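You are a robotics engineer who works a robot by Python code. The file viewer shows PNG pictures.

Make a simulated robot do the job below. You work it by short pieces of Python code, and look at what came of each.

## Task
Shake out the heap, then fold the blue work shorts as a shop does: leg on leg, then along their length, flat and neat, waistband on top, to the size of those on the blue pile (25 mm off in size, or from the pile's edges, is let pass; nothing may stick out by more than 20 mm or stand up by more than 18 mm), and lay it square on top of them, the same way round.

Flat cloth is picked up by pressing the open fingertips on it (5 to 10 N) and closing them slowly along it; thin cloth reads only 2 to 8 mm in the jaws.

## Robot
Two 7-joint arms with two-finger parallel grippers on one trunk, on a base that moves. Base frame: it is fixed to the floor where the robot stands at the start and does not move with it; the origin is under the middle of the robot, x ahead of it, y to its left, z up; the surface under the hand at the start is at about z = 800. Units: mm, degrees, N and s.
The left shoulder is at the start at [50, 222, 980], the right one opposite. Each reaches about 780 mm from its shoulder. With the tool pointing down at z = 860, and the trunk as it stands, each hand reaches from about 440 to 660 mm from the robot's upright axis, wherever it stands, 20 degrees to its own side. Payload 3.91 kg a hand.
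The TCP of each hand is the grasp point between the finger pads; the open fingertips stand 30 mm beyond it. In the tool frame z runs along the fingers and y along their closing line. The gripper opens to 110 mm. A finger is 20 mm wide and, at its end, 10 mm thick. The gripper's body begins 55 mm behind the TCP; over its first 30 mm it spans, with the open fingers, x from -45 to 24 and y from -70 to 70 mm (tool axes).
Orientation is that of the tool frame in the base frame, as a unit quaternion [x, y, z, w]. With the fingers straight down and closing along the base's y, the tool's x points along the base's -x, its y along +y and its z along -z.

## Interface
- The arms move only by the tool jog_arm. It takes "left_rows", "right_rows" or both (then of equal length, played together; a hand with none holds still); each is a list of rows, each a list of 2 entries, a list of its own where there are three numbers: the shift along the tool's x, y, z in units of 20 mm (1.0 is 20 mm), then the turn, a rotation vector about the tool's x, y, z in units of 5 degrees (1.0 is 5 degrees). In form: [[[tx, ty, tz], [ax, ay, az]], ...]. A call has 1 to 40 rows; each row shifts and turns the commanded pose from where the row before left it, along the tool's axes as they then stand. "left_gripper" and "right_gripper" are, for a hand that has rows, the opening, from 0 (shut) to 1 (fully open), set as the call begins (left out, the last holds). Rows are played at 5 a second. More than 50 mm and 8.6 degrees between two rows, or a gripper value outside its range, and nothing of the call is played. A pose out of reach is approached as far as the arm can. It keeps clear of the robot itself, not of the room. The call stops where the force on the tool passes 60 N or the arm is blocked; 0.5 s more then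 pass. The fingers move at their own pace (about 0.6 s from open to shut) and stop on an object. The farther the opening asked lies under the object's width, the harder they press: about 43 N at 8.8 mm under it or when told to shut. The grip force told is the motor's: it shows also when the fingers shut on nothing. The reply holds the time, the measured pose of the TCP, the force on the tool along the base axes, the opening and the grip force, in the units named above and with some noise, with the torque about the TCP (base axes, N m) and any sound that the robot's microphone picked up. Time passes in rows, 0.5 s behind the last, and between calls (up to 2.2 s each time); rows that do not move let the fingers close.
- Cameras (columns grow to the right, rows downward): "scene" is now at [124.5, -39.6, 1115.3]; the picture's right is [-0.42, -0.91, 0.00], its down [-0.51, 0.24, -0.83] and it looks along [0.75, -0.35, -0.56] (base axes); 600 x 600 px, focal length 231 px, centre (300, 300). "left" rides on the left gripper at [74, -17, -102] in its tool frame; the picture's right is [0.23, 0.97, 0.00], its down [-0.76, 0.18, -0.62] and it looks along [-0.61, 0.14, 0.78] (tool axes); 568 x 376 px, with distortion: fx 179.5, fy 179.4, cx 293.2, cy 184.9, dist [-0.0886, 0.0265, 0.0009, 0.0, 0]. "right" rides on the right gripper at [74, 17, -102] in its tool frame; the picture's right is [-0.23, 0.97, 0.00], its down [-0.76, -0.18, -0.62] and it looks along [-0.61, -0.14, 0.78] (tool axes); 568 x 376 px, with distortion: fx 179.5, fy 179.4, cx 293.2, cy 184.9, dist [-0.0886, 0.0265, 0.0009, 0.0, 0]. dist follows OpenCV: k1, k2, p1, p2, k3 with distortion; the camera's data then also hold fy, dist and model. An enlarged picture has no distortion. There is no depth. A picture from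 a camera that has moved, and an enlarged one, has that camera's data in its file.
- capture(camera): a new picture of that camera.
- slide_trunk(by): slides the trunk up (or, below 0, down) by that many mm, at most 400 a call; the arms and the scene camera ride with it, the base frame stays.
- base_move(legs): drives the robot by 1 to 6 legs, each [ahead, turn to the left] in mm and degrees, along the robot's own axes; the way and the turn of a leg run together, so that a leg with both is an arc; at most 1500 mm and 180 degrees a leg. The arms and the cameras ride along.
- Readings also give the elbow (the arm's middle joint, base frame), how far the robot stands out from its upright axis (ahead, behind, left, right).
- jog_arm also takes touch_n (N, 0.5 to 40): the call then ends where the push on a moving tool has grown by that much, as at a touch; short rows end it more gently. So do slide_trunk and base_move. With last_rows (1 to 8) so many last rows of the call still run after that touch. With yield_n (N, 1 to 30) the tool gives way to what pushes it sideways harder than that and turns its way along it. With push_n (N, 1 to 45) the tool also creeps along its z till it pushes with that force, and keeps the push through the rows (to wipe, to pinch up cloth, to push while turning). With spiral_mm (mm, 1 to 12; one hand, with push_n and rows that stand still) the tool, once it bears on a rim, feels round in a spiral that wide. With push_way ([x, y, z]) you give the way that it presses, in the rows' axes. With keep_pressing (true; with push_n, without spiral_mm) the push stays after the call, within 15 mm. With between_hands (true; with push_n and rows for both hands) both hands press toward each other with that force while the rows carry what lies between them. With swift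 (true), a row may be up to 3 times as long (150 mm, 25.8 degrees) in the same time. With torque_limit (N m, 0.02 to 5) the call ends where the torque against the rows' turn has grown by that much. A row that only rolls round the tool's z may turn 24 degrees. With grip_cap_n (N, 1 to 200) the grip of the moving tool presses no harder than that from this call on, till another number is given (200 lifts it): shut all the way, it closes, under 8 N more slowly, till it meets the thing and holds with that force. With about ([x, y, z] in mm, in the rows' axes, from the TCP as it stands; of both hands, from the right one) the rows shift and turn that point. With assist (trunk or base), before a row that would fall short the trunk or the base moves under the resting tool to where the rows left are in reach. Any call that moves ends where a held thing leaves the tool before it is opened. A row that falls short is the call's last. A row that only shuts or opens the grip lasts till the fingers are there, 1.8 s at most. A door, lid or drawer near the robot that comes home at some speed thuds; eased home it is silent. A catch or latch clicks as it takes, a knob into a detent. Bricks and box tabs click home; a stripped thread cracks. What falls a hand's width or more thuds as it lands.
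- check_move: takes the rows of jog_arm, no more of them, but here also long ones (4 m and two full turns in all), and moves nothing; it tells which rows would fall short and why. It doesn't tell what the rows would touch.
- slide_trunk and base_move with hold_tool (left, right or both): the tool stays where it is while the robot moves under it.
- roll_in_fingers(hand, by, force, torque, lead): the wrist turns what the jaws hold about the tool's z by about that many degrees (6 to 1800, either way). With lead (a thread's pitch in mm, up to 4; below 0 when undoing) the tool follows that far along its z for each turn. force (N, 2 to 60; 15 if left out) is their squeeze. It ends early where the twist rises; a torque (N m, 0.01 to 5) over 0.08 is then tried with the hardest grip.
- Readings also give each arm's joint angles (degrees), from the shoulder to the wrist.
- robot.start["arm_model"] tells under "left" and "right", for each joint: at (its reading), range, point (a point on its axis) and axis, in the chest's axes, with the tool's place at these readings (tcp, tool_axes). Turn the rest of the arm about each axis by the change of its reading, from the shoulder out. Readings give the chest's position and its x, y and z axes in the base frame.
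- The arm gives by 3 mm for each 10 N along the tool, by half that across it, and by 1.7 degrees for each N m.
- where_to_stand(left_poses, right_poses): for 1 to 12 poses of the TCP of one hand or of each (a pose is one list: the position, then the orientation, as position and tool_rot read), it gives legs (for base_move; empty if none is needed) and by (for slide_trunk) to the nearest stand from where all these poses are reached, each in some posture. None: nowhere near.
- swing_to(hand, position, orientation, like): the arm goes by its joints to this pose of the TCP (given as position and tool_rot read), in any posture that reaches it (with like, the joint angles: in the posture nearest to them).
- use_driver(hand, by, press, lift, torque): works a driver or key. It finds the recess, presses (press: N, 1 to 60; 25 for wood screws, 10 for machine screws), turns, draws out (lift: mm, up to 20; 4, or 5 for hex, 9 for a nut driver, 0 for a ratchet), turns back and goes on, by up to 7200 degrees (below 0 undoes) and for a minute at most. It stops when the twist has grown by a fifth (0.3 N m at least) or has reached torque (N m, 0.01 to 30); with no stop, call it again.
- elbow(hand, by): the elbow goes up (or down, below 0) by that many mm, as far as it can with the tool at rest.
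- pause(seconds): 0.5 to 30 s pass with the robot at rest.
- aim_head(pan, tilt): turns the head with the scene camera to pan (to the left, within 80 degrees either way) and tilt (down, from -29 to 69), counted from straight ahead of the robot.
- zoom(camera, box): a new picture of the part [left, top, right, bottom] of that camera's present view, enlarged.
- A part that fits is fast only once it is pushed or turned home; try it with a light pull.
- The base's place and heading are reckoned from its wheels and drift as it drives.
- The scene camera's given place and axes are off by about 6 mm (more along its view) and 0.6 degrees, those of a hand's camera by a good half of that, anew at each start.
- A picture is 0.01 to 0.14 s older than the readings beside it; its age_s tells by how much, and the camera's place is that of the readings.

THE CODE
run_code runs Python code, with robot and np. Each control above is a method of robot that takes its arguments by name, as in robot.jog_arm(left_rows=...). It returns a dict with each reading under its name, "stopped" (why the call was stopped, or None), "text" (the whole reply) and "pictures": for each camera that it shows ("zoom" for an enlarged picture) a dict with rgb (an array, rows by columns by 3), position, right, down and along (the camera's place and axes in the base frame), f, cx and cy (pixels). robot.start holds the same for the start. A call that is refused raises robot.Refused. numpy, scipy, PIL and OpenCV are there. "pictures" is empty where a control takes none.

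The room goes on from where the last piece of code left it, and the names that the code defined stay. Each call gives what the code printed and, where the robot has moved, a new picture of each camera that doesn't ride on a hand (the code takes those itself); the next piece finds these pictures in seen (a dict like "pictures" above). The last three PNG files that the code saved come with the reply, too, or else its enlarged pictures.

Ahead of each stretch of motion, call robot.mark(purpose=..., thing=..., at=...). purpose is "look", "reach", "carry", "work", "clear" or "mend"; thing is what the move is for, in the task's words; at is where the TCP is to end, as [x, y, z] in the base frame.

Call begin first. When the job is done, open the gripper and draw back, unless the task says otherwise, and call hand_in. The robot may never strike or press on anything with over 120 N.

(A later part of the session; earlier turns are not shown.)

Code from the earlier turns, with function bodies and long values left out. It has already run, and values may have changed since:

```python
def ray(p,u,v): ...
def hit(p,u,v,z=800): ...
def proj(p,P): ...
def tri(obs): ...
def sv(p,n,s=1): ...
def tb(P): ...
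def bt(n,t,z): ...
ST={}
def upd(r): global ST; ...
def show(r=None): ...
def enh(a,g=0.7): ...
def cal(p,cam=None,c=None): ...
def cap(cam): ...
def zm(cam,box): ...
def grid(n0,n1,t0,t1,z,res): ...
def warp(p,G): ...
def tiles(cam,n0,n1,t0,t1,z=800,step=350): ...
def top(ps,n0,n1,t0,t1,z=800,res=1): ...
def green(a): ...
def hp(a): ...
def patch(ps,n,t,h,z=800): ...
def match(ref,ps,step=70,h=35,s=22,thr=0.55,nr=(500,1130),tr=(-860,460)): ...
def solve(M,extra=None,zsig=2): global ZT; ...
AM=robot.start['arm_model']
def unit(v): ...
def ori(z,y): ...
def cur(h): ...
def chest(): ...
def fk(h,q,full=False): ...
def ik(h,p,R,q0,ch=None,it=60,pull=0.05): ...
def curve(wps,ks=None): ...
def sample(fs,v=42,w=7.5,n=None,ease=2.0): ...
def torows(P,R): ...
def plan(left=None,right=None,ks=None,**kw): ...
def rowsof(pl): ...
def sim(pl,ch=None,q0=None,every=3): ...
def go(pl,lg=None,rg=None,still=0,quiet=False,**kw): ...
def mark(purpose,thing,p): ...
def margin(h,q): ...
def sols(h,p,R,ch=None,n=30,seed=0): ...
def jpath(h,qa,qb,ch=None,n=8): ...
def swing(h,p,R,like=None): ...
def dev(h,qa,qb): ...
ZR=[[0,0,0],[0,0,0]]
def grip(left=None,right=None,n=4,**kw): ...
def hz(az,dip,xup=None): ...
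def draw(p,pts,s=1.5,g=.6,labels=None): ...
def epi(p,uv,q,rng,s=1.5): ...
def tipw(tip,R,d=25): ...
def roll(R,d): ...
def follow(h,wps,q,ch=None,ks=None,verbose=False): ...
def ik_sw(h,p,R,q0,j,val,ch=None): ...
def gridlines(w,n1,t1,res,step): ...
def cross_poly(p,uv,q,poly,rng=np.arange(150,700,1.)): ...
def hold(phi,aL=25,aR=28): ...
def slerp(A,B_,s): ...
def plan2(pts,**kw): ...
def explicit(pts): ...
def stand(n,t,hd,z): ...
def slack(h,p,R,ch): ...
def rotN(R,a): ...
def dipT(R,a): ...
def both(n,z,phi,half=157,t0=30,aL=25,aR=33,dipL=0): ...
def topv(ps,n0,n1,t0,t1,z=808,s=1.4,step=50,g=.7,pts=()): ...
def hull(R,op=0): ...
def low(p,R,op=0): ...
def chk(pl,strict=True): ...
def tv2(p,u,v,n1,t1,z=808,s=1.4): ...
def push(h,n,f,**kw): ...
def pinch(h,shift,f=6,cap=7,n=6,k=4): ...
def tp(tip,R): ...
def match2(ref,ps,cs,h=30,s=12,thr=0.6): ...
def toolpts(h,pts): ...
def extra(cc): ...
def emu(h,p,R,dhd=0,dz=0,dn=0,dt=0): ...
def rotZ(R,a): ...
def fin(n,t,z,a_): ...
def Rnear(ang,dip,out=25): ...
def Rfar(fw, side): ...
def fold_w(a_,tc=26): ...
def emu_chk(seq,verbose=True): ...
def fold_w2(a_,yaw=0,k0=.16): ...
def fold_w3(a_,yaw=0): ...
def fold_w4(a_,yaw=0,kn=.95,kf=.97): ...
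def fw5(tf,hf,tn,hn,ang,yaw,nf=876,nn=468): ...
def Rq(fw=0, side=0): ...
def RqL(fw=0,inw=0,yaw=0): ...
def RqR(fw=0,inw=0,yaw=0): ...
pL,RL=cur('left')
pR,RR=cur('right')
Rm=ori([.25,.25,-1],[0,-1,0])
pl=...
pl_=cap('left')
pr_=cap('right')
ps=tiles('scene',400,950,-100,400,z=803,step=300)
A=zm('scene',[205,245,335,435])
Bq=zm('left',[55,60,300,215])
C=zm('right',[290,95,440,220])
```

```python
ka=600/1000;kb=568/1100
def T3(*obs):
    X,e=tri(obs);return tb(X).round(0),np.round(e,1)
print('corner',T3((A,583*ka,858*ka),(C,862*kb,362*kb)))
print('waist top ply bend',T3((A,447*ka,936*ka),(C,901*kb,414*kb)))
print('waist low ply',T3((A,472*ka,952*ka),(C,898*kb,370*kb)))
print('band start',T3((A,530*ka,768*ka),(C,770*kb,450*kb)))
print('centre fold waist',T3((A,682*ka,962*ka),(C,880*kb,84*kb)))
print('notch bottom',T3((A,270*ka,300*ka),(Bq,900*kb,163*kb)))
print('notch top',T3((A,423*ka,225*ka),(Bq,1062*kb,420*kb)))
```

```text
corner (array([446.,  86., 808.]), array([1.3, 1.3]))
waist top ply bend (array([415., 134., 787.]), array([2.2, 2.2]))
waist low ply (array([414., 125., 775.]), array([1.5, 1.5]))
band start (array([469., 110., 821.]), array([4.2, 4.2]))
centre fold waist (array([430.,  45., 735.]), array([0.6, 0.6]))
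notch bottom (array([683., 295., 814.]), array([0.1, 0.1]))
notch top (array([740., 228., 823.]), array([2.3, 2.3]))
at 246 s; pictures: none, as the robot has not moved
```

```python
polyB=np.array([(285,566),(400,548),(500,534),(600,520),(700,500),(800,475),(905,445)])*kb
for uv in [(528,740),(526,680),(520,600),(512,520),(500,455),(485,395),(465,335)]:
    print(uv,cross_poly(A,np.array(uv)*ka,Bq,polyB,rng=np.arange(400,900,1.)))
polyC=np.array([(770,452),(740,463),(650,482),(560,500),(515,506)])*kb
for uv in [(528,740),(526,700),(525,660),(520,620)]:
    print('C',uv,cross_poly(A,np.array(uv)*ka,C,polyC,rng=np.arange(400,900,1.)))
polyC=np.array([(335,550),(270,570),(200,598),(140,628),(100,652)])*kb
for uv in [(512,520),(500,455),(485,395),(465,335)]:
    print('C2',uv,cross_poly(A,np.array(uv)*ka,C,polyC,rng=np.arange(400,900,1.)))
polyH=np.array([(180,405),(330,398),(480,380),(640,358),(800,330),(950,298),(1100,272)])*kb
for uv in [(380,760),(378,650),(373,520),(365,400),(352,280)]:
    print('hinge',uv,cross_poly(A,np.array(uv)*ka,Bq,polyH,rng=np.arange(400,900,1.)))
print(tb(A['position']),tb(Bq['position']),tb(C['position']))
```

```text
(528, 740) (array([483., 116., 819.]), np.float64(0.3))
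(526, 680) (array([508., 122., 816.]), np.float64(0.3))
(520, 600) (array([542., 133., 815.]), np.float64(0.4))
(512, 520) (array([579., 145., 814.]), np.float64(0.1))
(500, 455) (array([612., 158., 813.]), np.float64(0.1))
(485, 395) (array([644., 173., 813.]), np.float64(0.3))
(465, 335) (array([677., 191., 813.]), np.float64(0.2))
C (528, 740) (array([483., 116., 819.]), np.float64(0.6))
C (526, 700) (array([499., 120., 819.]), np.float64(0.4))
C (525, 660) (array([515., 124., 819.]), np.float64(0.3))
C (520, 620) (array([533., 130., 816.]), np.float64(0.2))
C2 (512, 520) (array([583., 146., 806.]), np.float64(22.4))
C2 (500, 455) (array([611., 157., 815.]), np.float64(0.2))
C2 (485, 395) (array([642., 172., 816.]), np.float64(0.3))
C2 (465, 335) (array([673., 190., 819.]), np.float64(0.2))
hinge (380, 760) (array([471., 175., 805.]), np.float64(0.5))
hinge (378, 650) (array([514., 188., 809.]), np.float64(0.5))
hinge (373, 520) (array([571., 207., 811.]), np.float64(0.6))
hinge (365, 400) (array([633., 230., 812.]), np.float64(0.4))
hinge (352, 280) (array([704., 259., 811.]), np.float64(0.6))
[ 330.66594183   41.88963322 1302.61189756] [ 688.37990867  379.74797397 1028.7812352 ] [ 581.84085598 -141.15363434 1035.17719722]
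at 246 s; pictures: none, as the robot has not moved
```

```python
Rs=RqL(0,0,16)
pl=plan(left=[([610,165,915],slerp(cur('left')[1],Rs,.7)),([546,108,872],Rs),([542,104,840],Rs)],ks=[0,.5,.82,1],v=30,w=7.5,ease=2.5)
chk(pl);sim(pl,every=4)
mark('mend','side seam of the blue work shorts',[542,104,840])
r=go(pl,lg=72/110,still=1)
a=zm('left',[140,90,440,260]);draw(a,[],s=1000/a['rgb'].shape[1]).save('a.png')
C=zm('right',[290,95,440,220]);draw(C,[],s=1100/C['rgb'].shape[1]).save('c.png')
```

```text
13 rows: every row is in reach
left 0 [720. 290. 950.] [ 48.  41. -39.  88.  63. -95. -61.] 0.0 0.0 [ 440.  440. 1064.]
left 4 [670. 229. 938.] [ 49.  42. -51. 101.  63. -95. -39.] 0.0 0.0 [ 443.  440. 1068.]
left 8 [595. 150. 908.] [ 52.  36. -67. 112.  61. -97. -11.] 0.0 0.0 [ 461.  414. 1061.]
left 12 [542. 104. 846.] [ 51.  30. -82. 111.  55. -91.   5.] 0.0 0.0 [ 470.  383. 1044.]
left 13 [542. 104. 840.] [ 52.  30. -83. 110.  55. -89.   5.] 0.0 0.0 [ 471.  383. 1046.]
left at [541.7 104.4 839.5] err [-0.3  0.4 -0.5] 0.3 F [1.1, -1.8, 0.5] open 72.3 grip 0.0 q [ 40.  27. -70. 110.  47. -98.  -2.]
rows 14 t 249.1 stopped None ["left joints allow a turn about the tool's z of: [190.0, -200.0]"]
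at 249 s; pictures: scene, a.png, c.png
```

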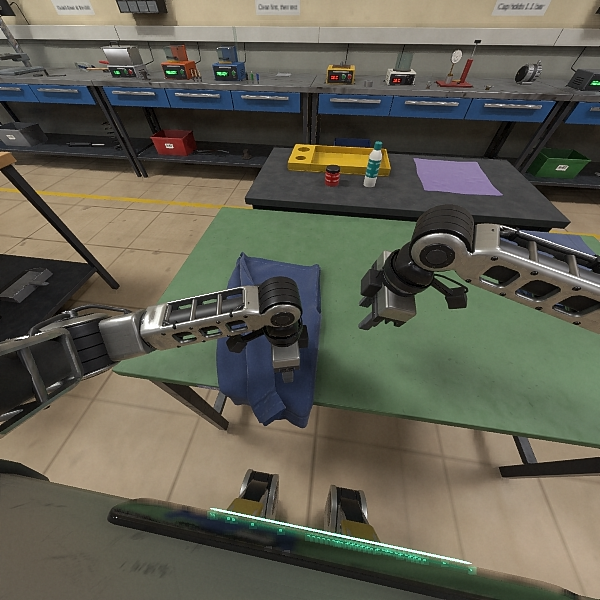

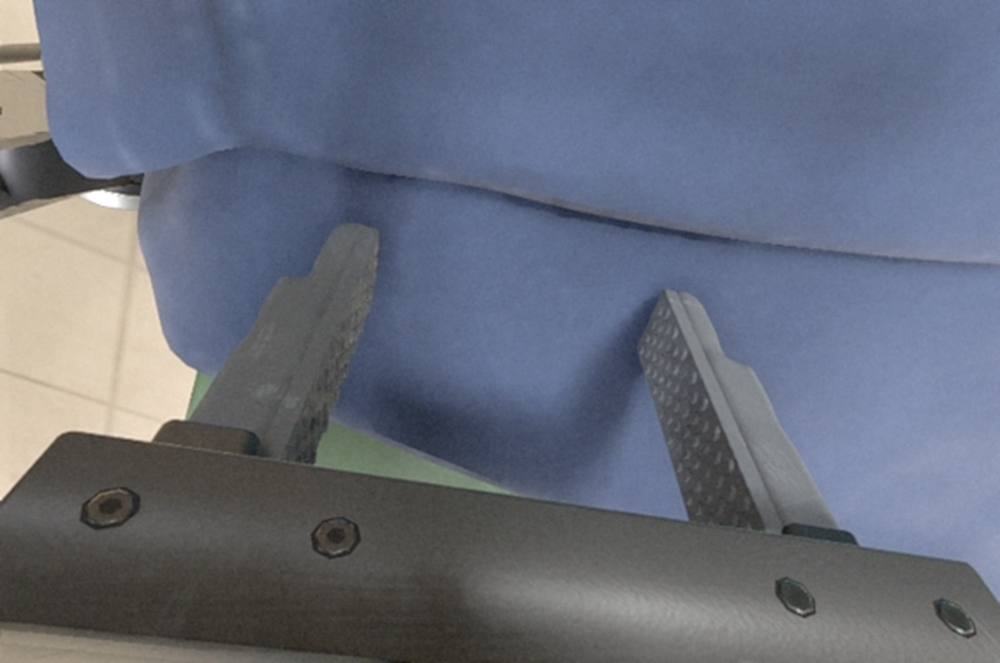

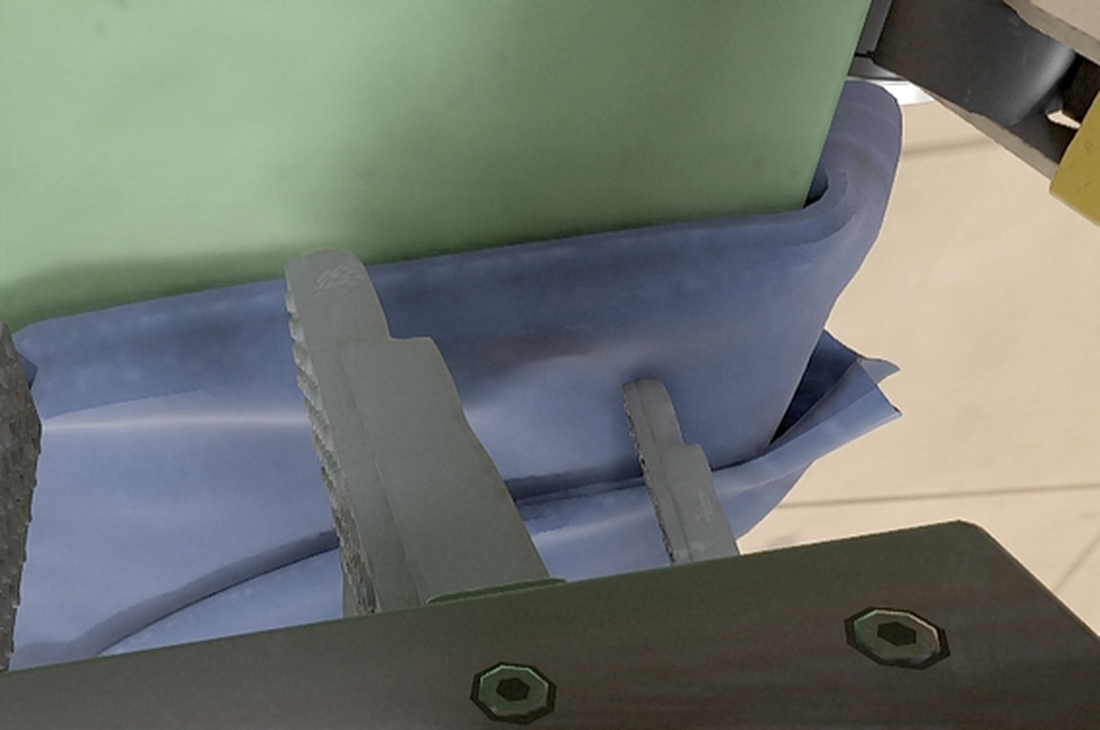

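```python
pl=plan(left=[([526,185,840],Rs)],v=14,ease=1.5);chk(pl)
mark('mend','side seam of the blue work shorts',[526,185,840])
r=go(pl)
a=zm('left',[100,40,480,260]);draw(a,[],s=1000/a['rgb'].shape[1]).save('a.png')
C=zm('right',[200,95,440,220]);draw(C,[],s=1100/C['rgb'].shape[1]).save('c.png')
A=zm('scene',[205,245,335,435]);draw(A,[],s=1000/A['rgb'].shape[1]).save('b.png')
```

```text
8 rows: every row is in reach
left at [526.3 185.7 840.5] err [0.3 0.7 0.5] 0.3 F [2.3, -1.9, 1.7] open 72.3 grip 0.1 q [ 36.  44. -67. 119.  50. -92.  -7.]
rows 8 t 251.0 stopped None ["left joints allow a turn about the tool's z of: [180.0, -210.0]"]
at 254 s; pictures: scene, a.png, c.png, b.png
```

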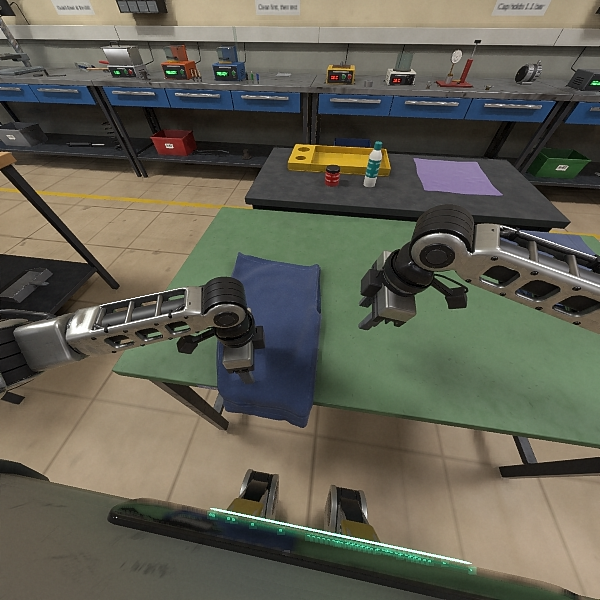

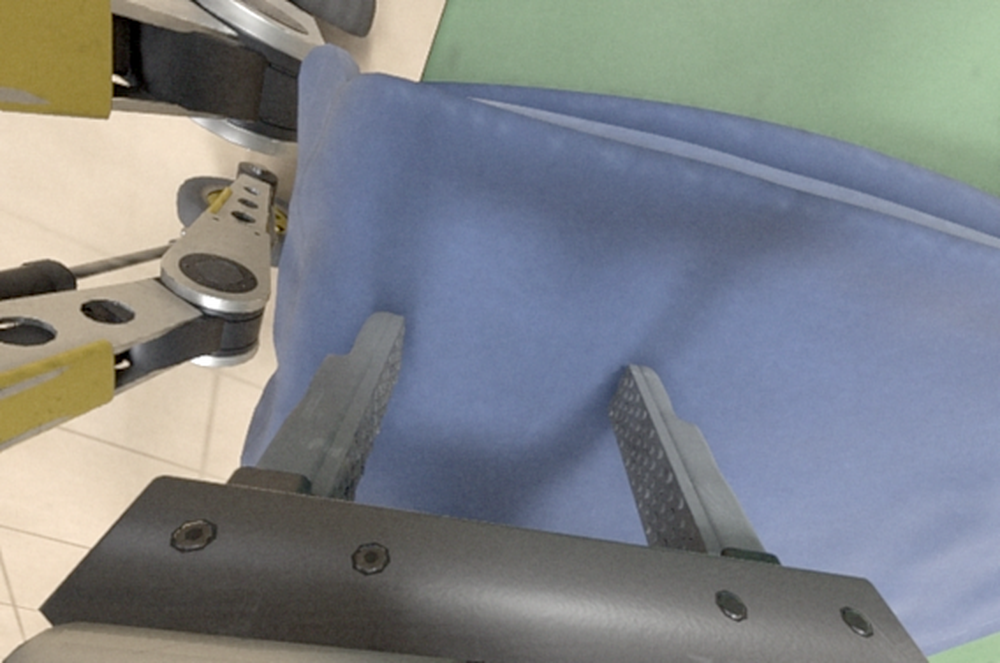

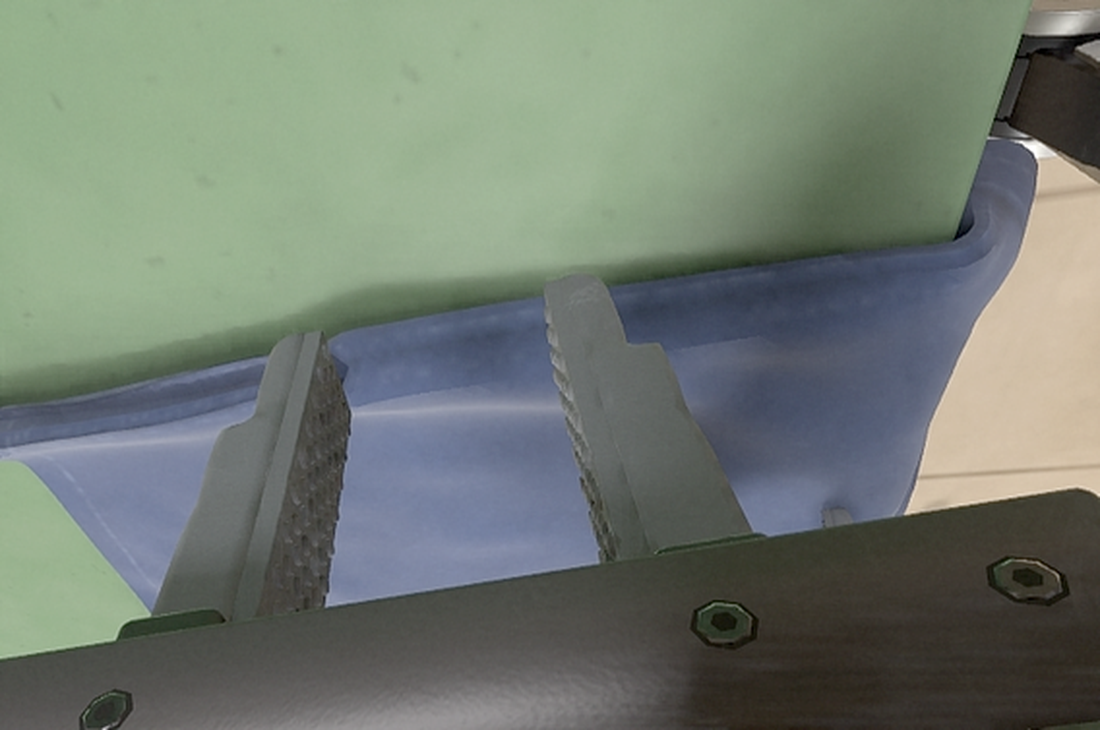

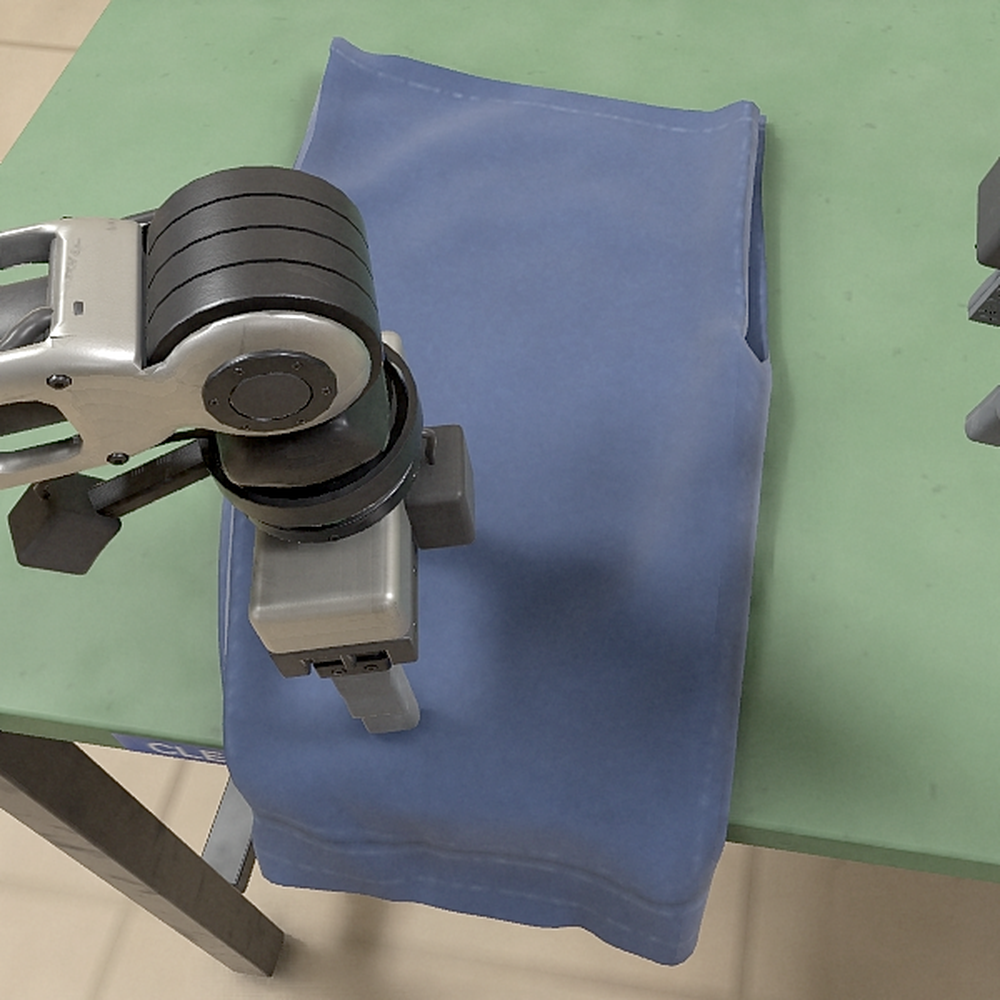

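```python
pl=plan(left=[([535,195,880],Rs),([610,290,930],RqL(3,6,8)),([680,345,940],RqL(5,10))],ks=[0,.25,.66,1],v=32,w=7.5,ease=2)
chk(pl)
mark('reach','blue work shorts, left end of the fold line',[680,345,940])
r=go(pl,lg=50/110)
pl_=cap('left');pr_=cap('right')
draw(pl_,[],s=1.8).save('b.png')
A=zm('scene',[205,245,335,435]);draw(A,[],s=1000/A['rgb'].shape[1]).save('c.png')
ps=tiles('scene',400,950,-100,400,z=803,step=300)
topv(ps,360,1000,-150,450,z=810,s=1.5).save('a.png')
```

```text
11 rows: every row is in reach
left at [679.5 343.6 940.3] err [-0.5 -1.4  0.3] 0.1 F [-0.6, -1.3, 0.1] open 50.2 grip 0.0 q [ 50.  57. -50.  93.  76. -86. -63.]
rows 11 t 256.4 stopped None ["left joints allow a turn about the tool's z of: [110.0, -250.0]"]
at 256 s; pictures: scene, b.png, c.png, a.png
```

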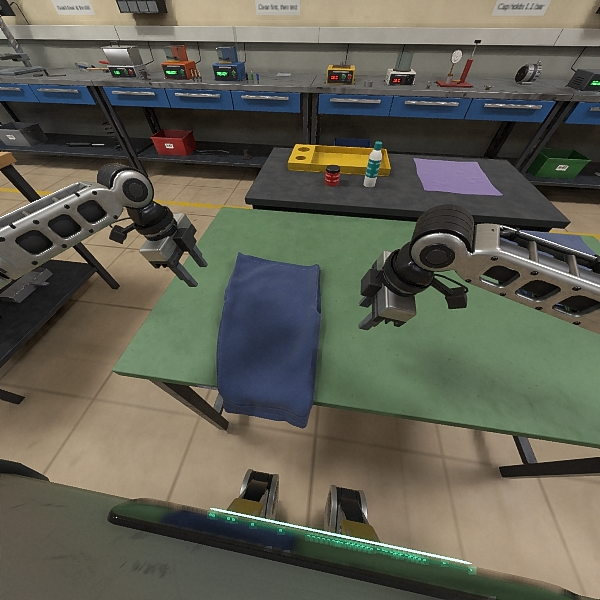

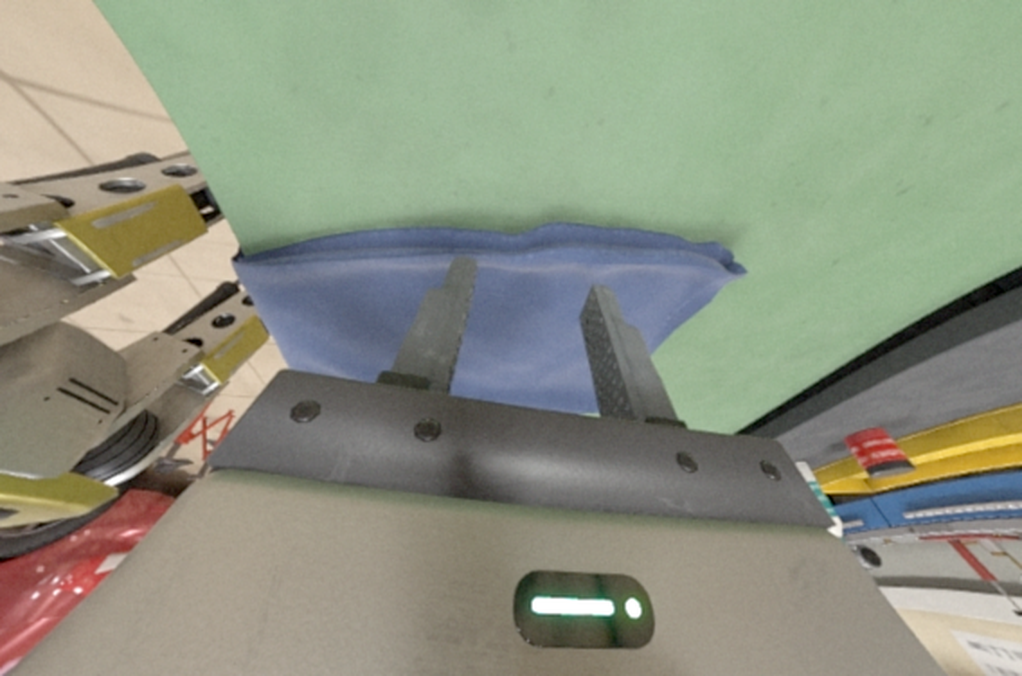

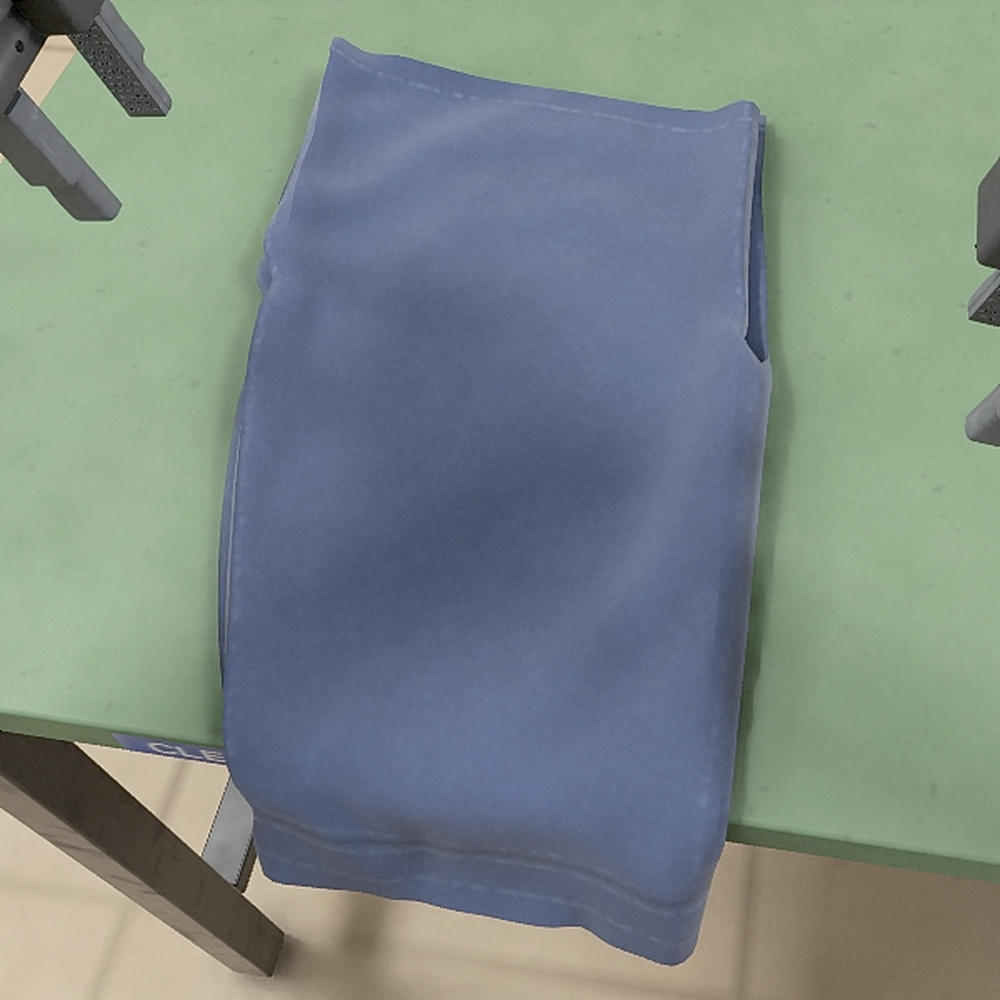

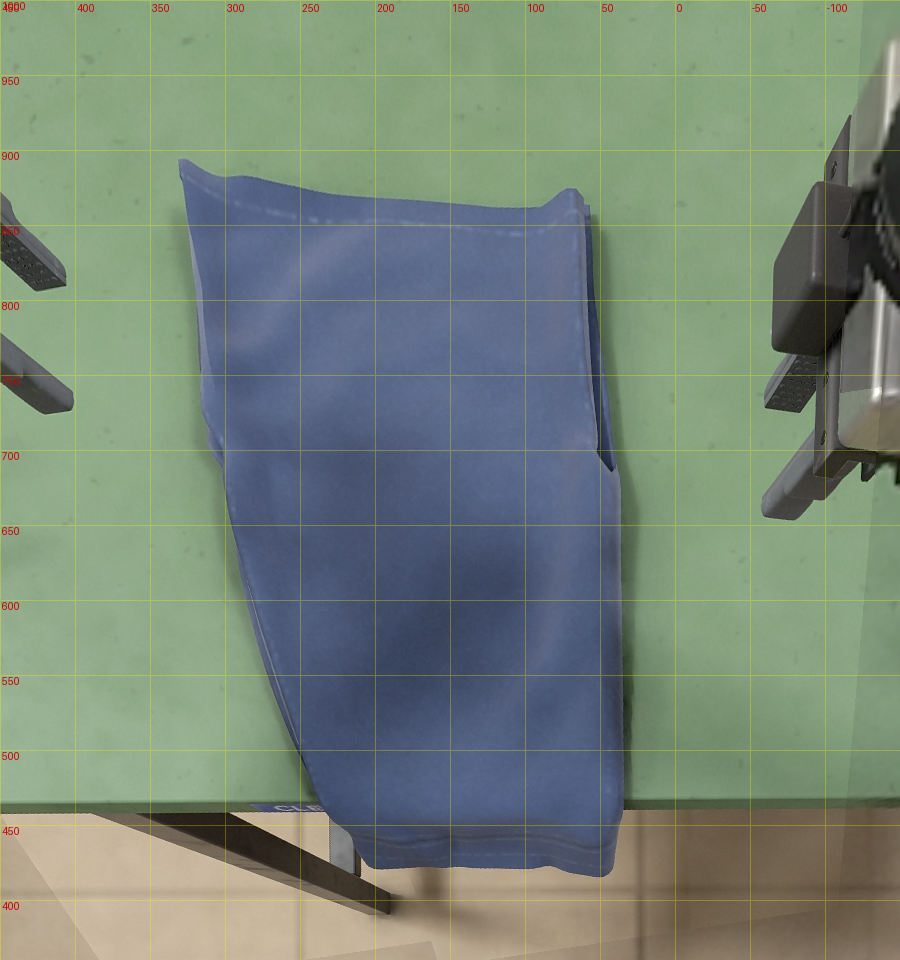

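```python
print(AM['left']['range'],AM['left'].get('slides'))
c0,Rc0=chest();print(c0)
def pair(n,z,inw,fw,tc=170,hw=102):
    return tp([n,tc+hw,z],RqL(fw,inw)),tp([n,tc-hw,z],RqR(fw,inw))
tc0=32
for inw in(12,25,35):
    print('inw',inw)
    Wp=[pair(668,806,inw,0),pair(668,950,inw,10),pair(668,1110,inw,25),pair(680,1140,inw,30,tc0),
        pair(210+335,1125,inw,20,tc0),pair(210+400,1050,inw,10,tc0),pair(210+500,940,inw,0,tc0),pair(210+570,865,inw,-10,tc0)]
    pl_=plan(left=[w[0] for w in Wp],right=[w[1] for w in Wp],ks=np.linspace(0,1,len(Wp)+1),n=39,ease=.01)
    chk(pl_,False)
    if inw==25: sim(pl_,every=4)
```

```text
[[-66.0, 170.0], [-23.0, 147.0], [-147.0, 147.0], [2.0, 144.0], [-164.0, 164.0], [-115.0, 115.0], [-172.0, 172.0]] [False, False, False, False, False, False, False]
[ 207.4871946    31.16639336 1210.4       ]
inw 12
39 rows: every row is in reach
inw 25
39 rows: every row is in reach
left 0 [680. 344. 940.] [ 50.  57. -51.  93.  76. -86. -63.] 0.0 0.0 [ 400.  495. 1109.]
left 4 [673. 306. 863.] [ 45.  52. -55.  84.  81. -76. -67.] 0.0 0.0 [ 406.  476. 1078.]
left 8 [665. 285. 889.] [ 43.  55. -53.  91.  86. -72. -67.] 0.0 0.0 [ 392.  488. 1084.]
left 12 [ 662.  285. 1003.] [ 51.  63. -48. 105.  90. -76. -58.] 0.0 0.0 [ 381.  512. 1128.]
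left 16 [ 657.  285. 1117.] [ 62.  68. -43. 113.  94. -80. -54.] 0.0 0.0 [ 376.  523. 1165.]
left 20 [ 663.  193. 1158.] [ 74.  54. -50. 118.  84. -82. -37.] 0.0 0.0 [ 440.  486. 1172.]
left 24 [ 599.  147. 1160.] [ 81.  52. -55. 129.  86. -84. -20.] 0.0 0.0 [ 453.  478. 1190.]
left 28 [ 565.  147. 1117.] [ 79.  55. -61. 132.  92. -81. -17.] 0.0 0.0 [ 442.  487. 1186.]
left 32 [ 645.  147. 1035.] [ 73.  48. -70. 110.  90. -76. -32.] 0.0 0.0 [ 465.  461. 1155.]
left 36 [724. 147. 953.] [ 70.  34. -74.  78.  93. -76. -50.] 0.0 0.0 [ 501.  404. 1127.]
left 39 [785. 147. 892.] [ 71.  11. -73.  29.  97. -82. -75.] 0.0 0.0 [ 539.  291. 1120.]
right 0 [609. -50. 951.] [ 64.  38. -76. 115.  67. -83. -18.] 0.0 0.0 [ 482. -359. 1109.]
right 4 [647.  17. 866.] [ 58.  24. -79.  90.  69. -69. -28.] 0.0 0.0 [ 496. -297. 1067.]
right 8 [666.  55. 889.] [ 59.  20. -76.  86.  70. -66. -30.] 0.0 0.0 [ 506. -274. 1068.]
right 12 [ 662.   55. 1003.] [ 70.  23. -73. 100.  70. -74. -20.] 0.0 0.0 [ 523. -290. 1119.]
right 16 [ 657.   55. 1117.] [ 84.  24. -70. 108.  72. -80. -14.] 0.0 0.0 [ 536. -294. 1186.]
right 20 [ 663.  -36. 1158.] [ 88.  41. -67. 116.  79. -77. -22.] 0.0 0.0 [ 494. -373. 1208.]
right 24 [ 599.  -83. 1160.] [ 89.  54. -65. 129.  88. -78. -20.] 0.0 0.0 [ 445. -423. 1215.]
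right 28 [ 565.  -83. 1117.] [ 86.  56. -69. 132.  94. -77. -17.] 0.0 0.0 [ 438. -428. 1206.]
right 32 [ 645.  -83. 1035.] [ 78.  48. -76. 109.  92. -73. -32.] 0.0 0.0 [ 466. -400. 1172.]
right 36 [724. -83. 953.] [ 72.  34. -78.  78.  96. -73. -51.] 0.0 0.0 [ 503. -342. 1137.]
right 39 [785. -83. 892.] [ 72.  11. -76.  28. 100. -82. -75.] 0.0 0.0 [ 540. -227. 1122.]
inw 35
39 rows: every row is in reach
at 256 s; pictures: scene
```

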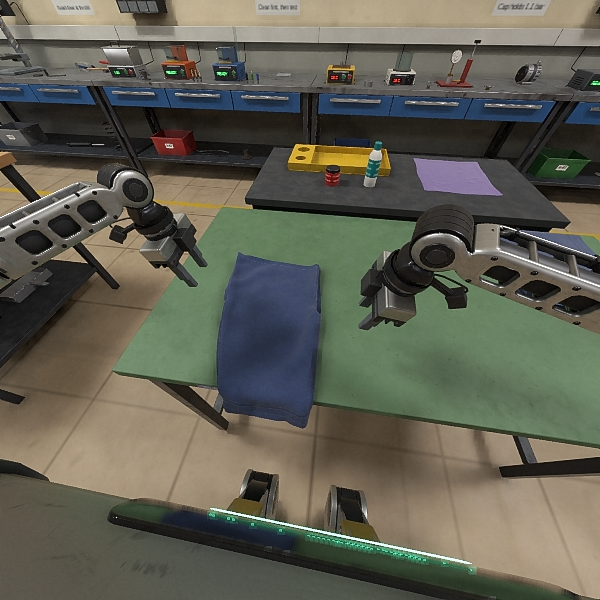

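```python
hl,hr=pair(668,848,14,0,tc=170,hw=102)
pl=plan(left=[hl],right=[hr],v=30,w=7,ease=2);chk(pl)
mark('reach','blue work shorts, both ends of the fold line',hr[0])
r=go(pl,lg=56/110,rg=56/110)
r=upd(robot.aim_head(pan=-20,tilt=42))
ps=cap('scene');draw(ps,[(800,-500,840),(1090,-500,840),(1090,-775,840),(800,-775,840)],s=1.6).save('a.png')
```

```text
7 rows: every row is in reach
left at [667.8 279.2 876.5] err [-0.2 -0.1 -0.6] 0.2 F [1.1, -1.9, 0.9] open 56.3 grip 0.1 q [ 45.  48. -53.  90.  74. -83. -58.]
right at [667.8  60.8 877.2] err [-0.2  0.1  0.1] 0.3 F [-1.1, -0.6, -0.9] open 56.0 grip 0.0 q [ 62.  12. -77.  77.  68. -77. -28.]
rows 7 t 258.3 stopped None ["left joints allow a turn about the tool's z of: [110.0, -250.0]", "right joints allow a turn about the tool's z of: [240.0, -140.0]"]
at 260 s; pictures: scene, a.png
```

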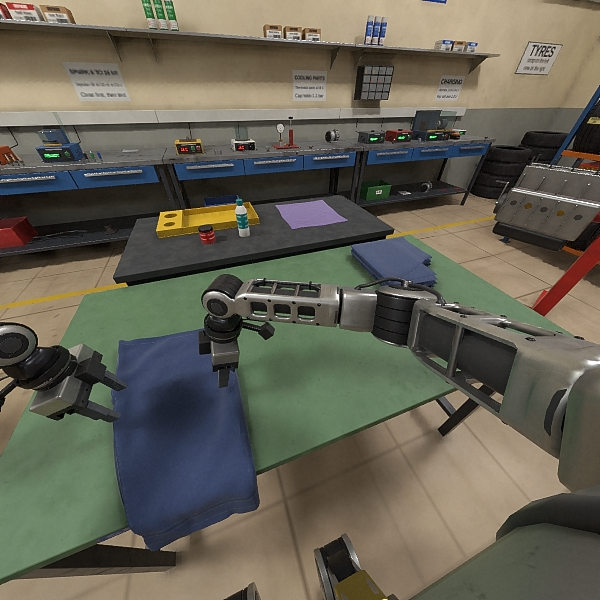

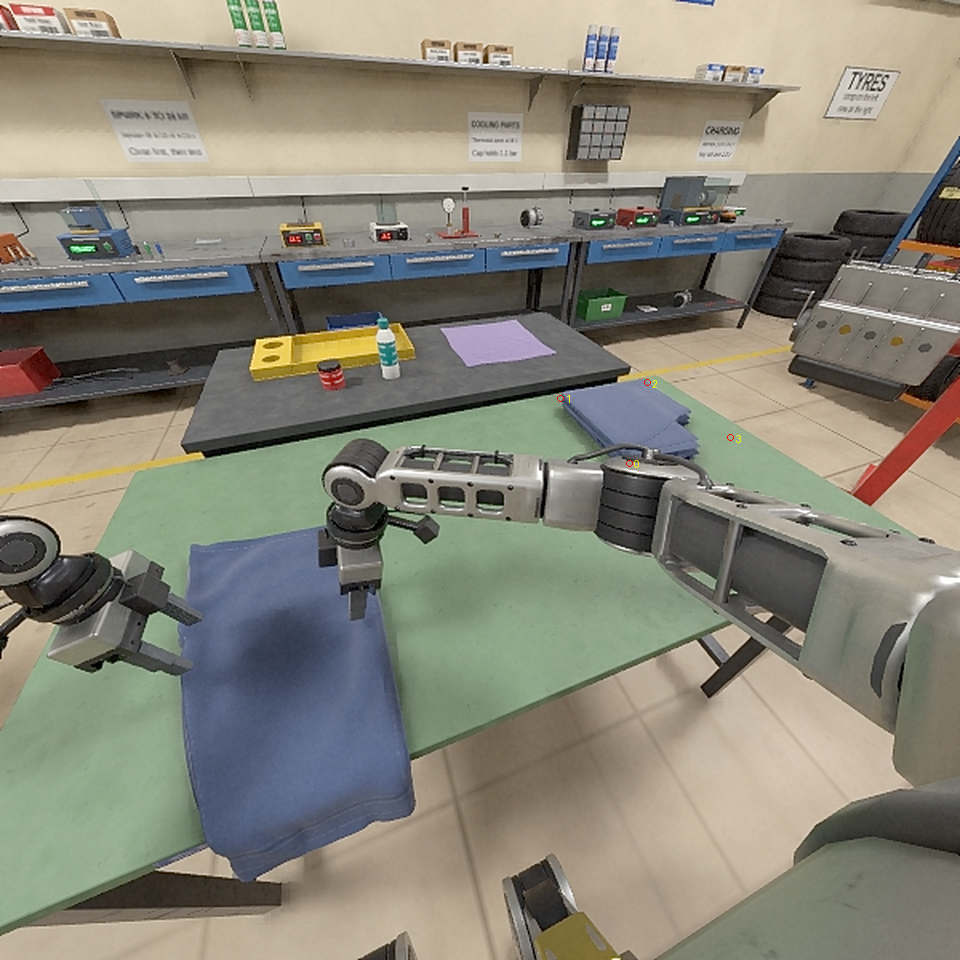

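```python
P1=zm('scene',[342,215,452,310]);draw(P1,[],s=1100/600).save('a.png')
topv([P1],740,1160,-860,-440,z=840,s=2.2,step=50).save('b.png')
pl_=cap('left');draw(pl_,[],s=1.8).save('c.png')
```

```text
at 260 s; pictures: a.png, b.png, c.png
```

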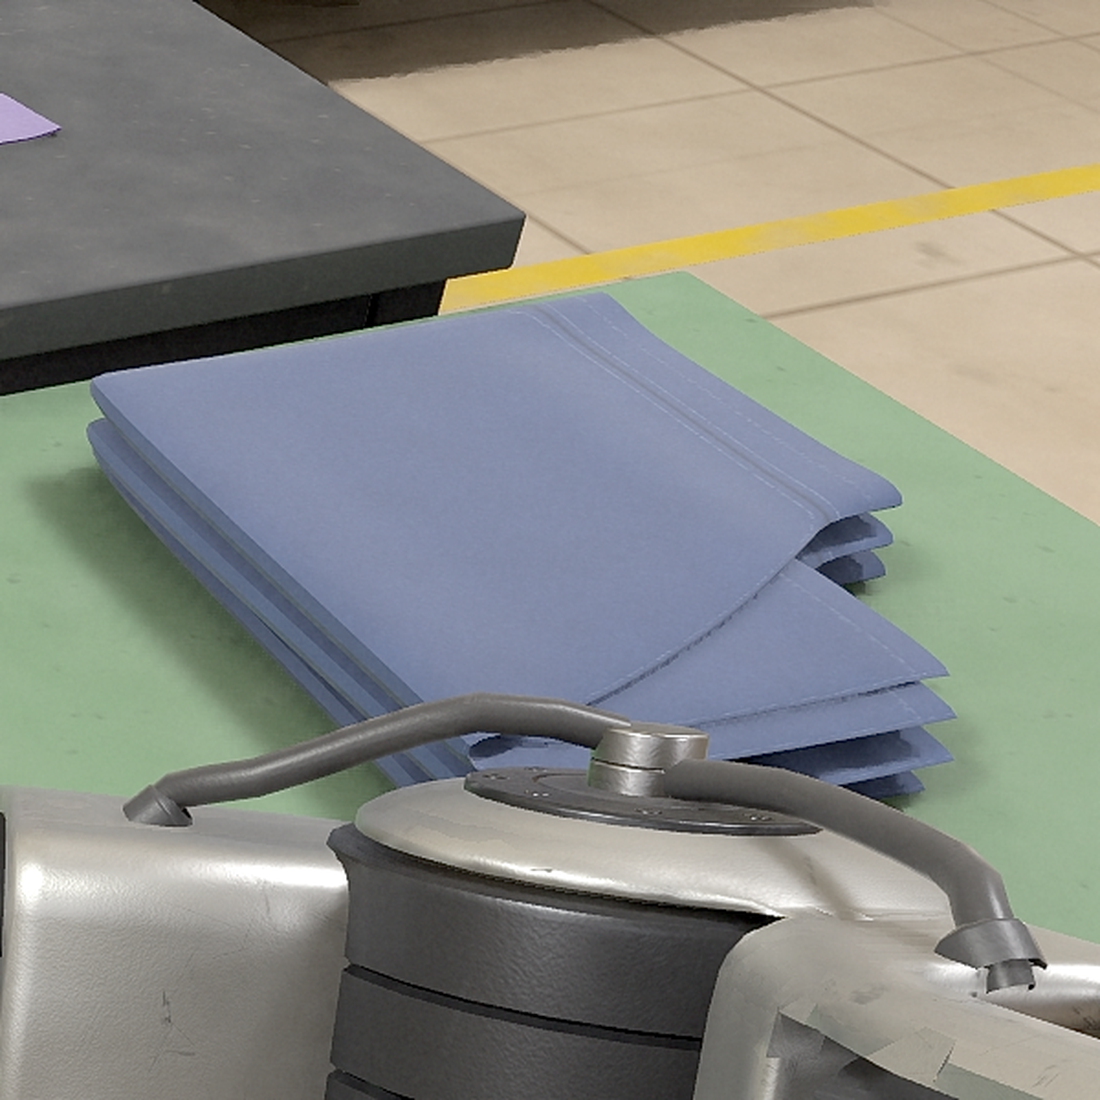

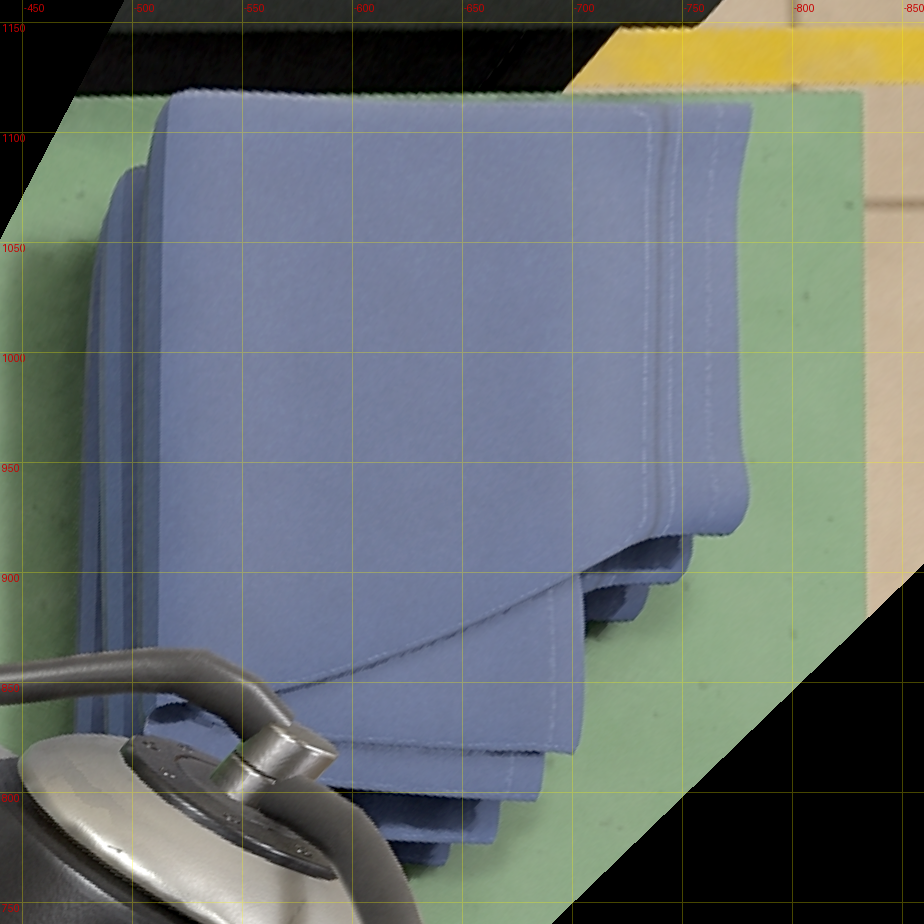

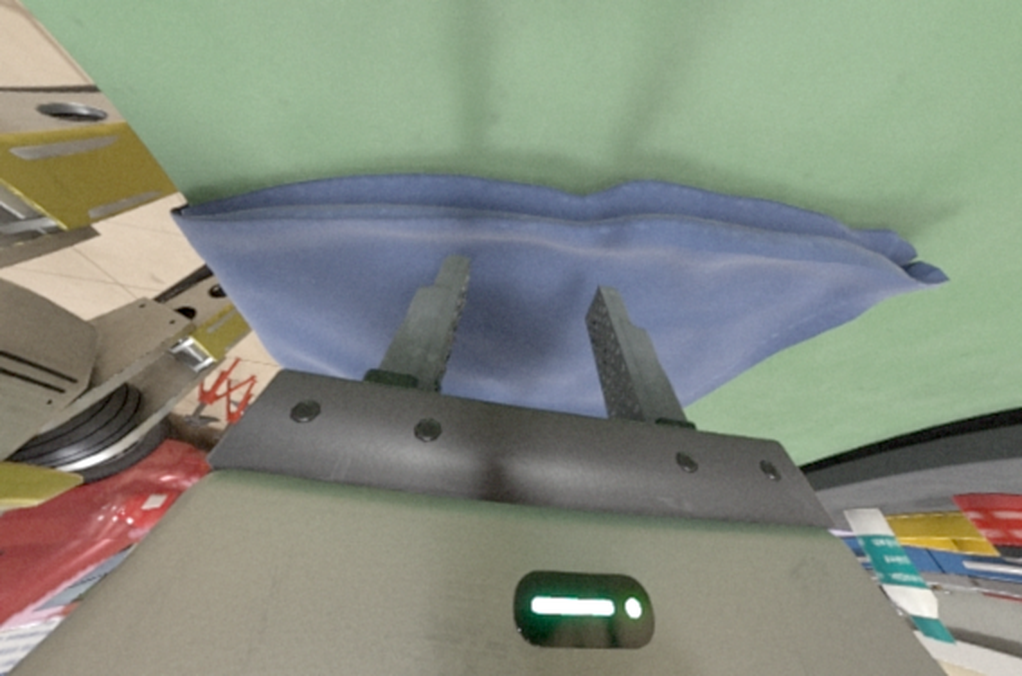

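```python
hl,hr=pair(666,808,14,0,tc=171,hw=102)
pl=plan(left=[hl],right=[hr],v=12,w=7,ease=2);chk(pl)
mark('reach','blue work shorts, both ends of the fold line',hr[0])
r=go(pl,still=3)
r=upd(robot.aim_head(pan=10,tilt=50))
pl_=zm('left',[120,60,460,260]);draw(pl_,[],s=1.8).save('b.png')
pr_=zm('right',[120,60,460,260]);draw(pr_,[],s=1.8).save('c.png')
```

```text
6 rows: every row is in reach
left at [666.4 280.8 837.2] err [0.4 0.5 0.1] 0.5 F [1.4, -0.2, 1.7] open 56.3 grip 0.1 q [ 42.  46. -55.  86.  72. -78. -62.]
right at [666.1  61.5 838. ] err [ 0.1 -0.3  0.9] 0.4 F [0.7, 1.1, -0.8] open 56.0 grip 0.1 q [ 58.  10. -79.  73.  66. -73. -31.]
rows 9 t 261.4 stopped None ['left_mean force: [1.51, -0.38, 1.62]', 'right_mean force: [0.65, 1.14, -0.82]', "left joints allow a turn about the tool's z of: [110.0, -290.0]", "right joints allow a turn about the tool's z of: [230.0, -140.0]"]
at 263 s; pictures: scene, b.png, c.png
```

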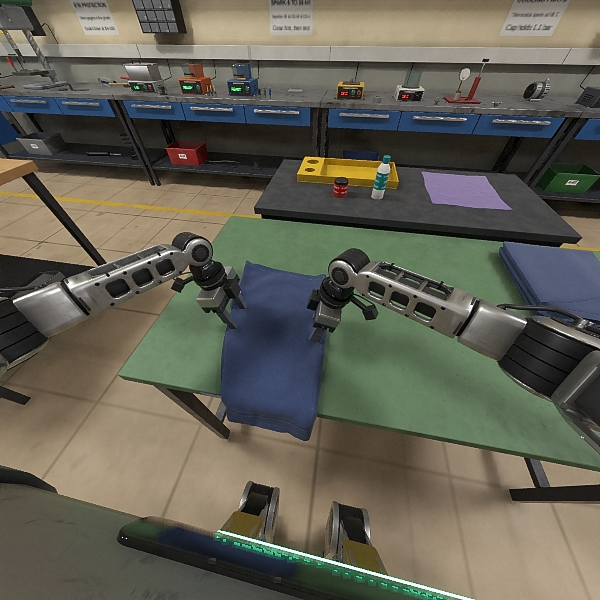

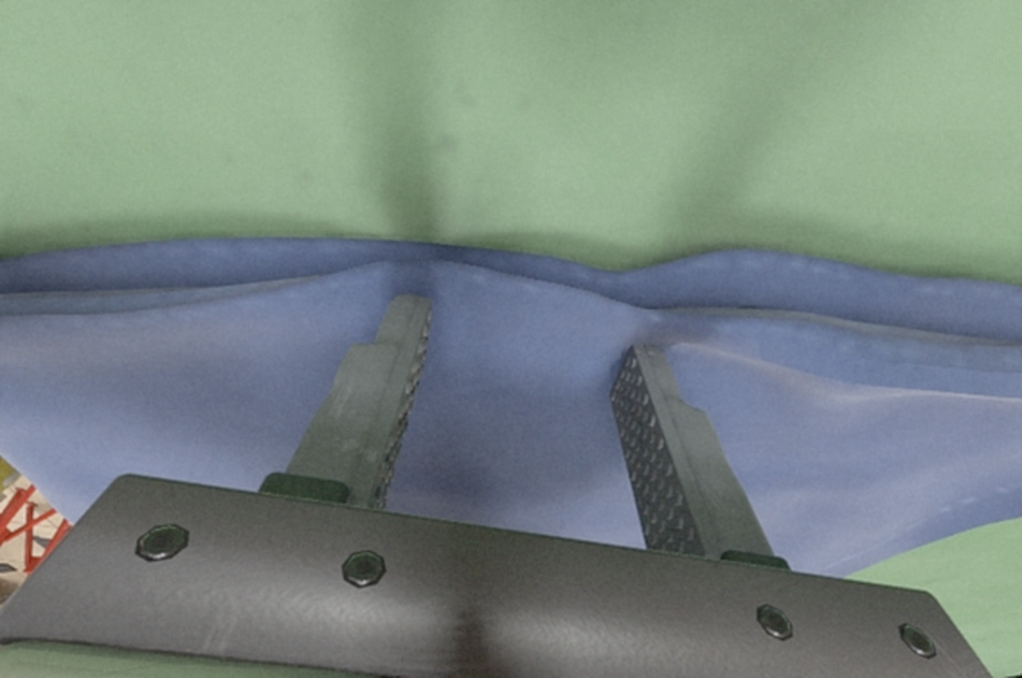

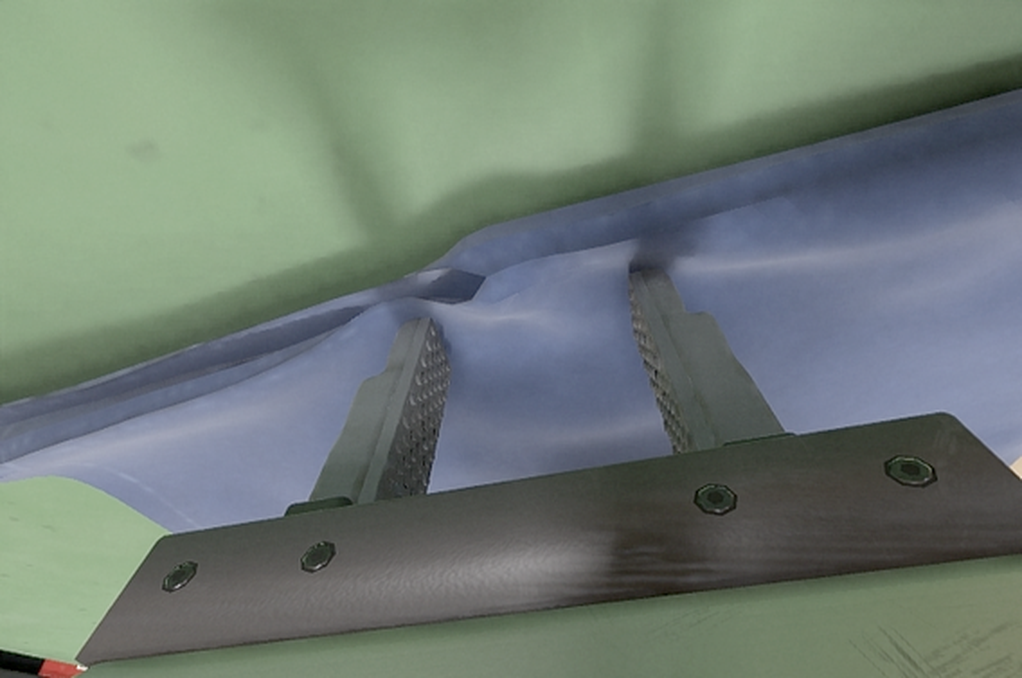

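```python
mark('work','blue work shorts, pinching the fold line',cur('right')[0])
r=upd(robot.jog_arm(left_rows=[ZR]*5,right_rows=[ZR]*5,push_n=7))
print(cur('left')[0].round(1),cur('right')[0].round(1),ST['left_ft_force'],ST['right_ft_force'],r['stopped'],[x for x in r['text'].split('\n') if x.split(':')[0] not in robot.start])
if ST['left_ft_force'][2]>4 and ST['right_ft_force'][2]>4:
    r=upd(robot.jog_arm(left_rows=[ZR]*22,right_rows=[ZR]*22,left_gripper=0,right_gripper=0,push_n=7,grip_cap_n=7))
    print(cur('left')[0].round(1),cur('right')[0].round(1),ST['left_ft_force'],ST['right_ft_force'],ST['left_opening'],ST['right_opening'],ST['left_grip_force'],ST['right_grip_force'],r['stopped'],r['t'])
pl_=zm('left',[120,60,460,260]);draw(pl_,[],s=1.8).save('b.png')
pr_=zm('right',[120,60,460,260]);draw(pr_,[],s=1.8).save('c.png')
A=zm('scene',[190,245,360,450]);draw(A,[],s=1000/600).save('a.png')
```

```text
[666.5 280.1 835.5] [666.2  63.1 835.3] [1.2, -0.2, 6.5] [-0.7, -2.0, 7.3] None ['left_mean force: [1.32, -0.31, 4.63]', 'right_mean force: [-0.64, -1.35, 5.0]', "left joints allow a turn about the tool's z of: [110.0, -290.0]", "right joints allow a turn about the tool's z of: [230.0, -140.0]"]
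[666.5 279.3 835.4] [665.   64.4 835.6] [-0.2, -1.7, 7.2] [-3.1, 2.3, 5.6] 12.2 11.8 7.0 5.7 None 272.1
at 272 s; pictures: scene, b.png, c.png, a.png
```

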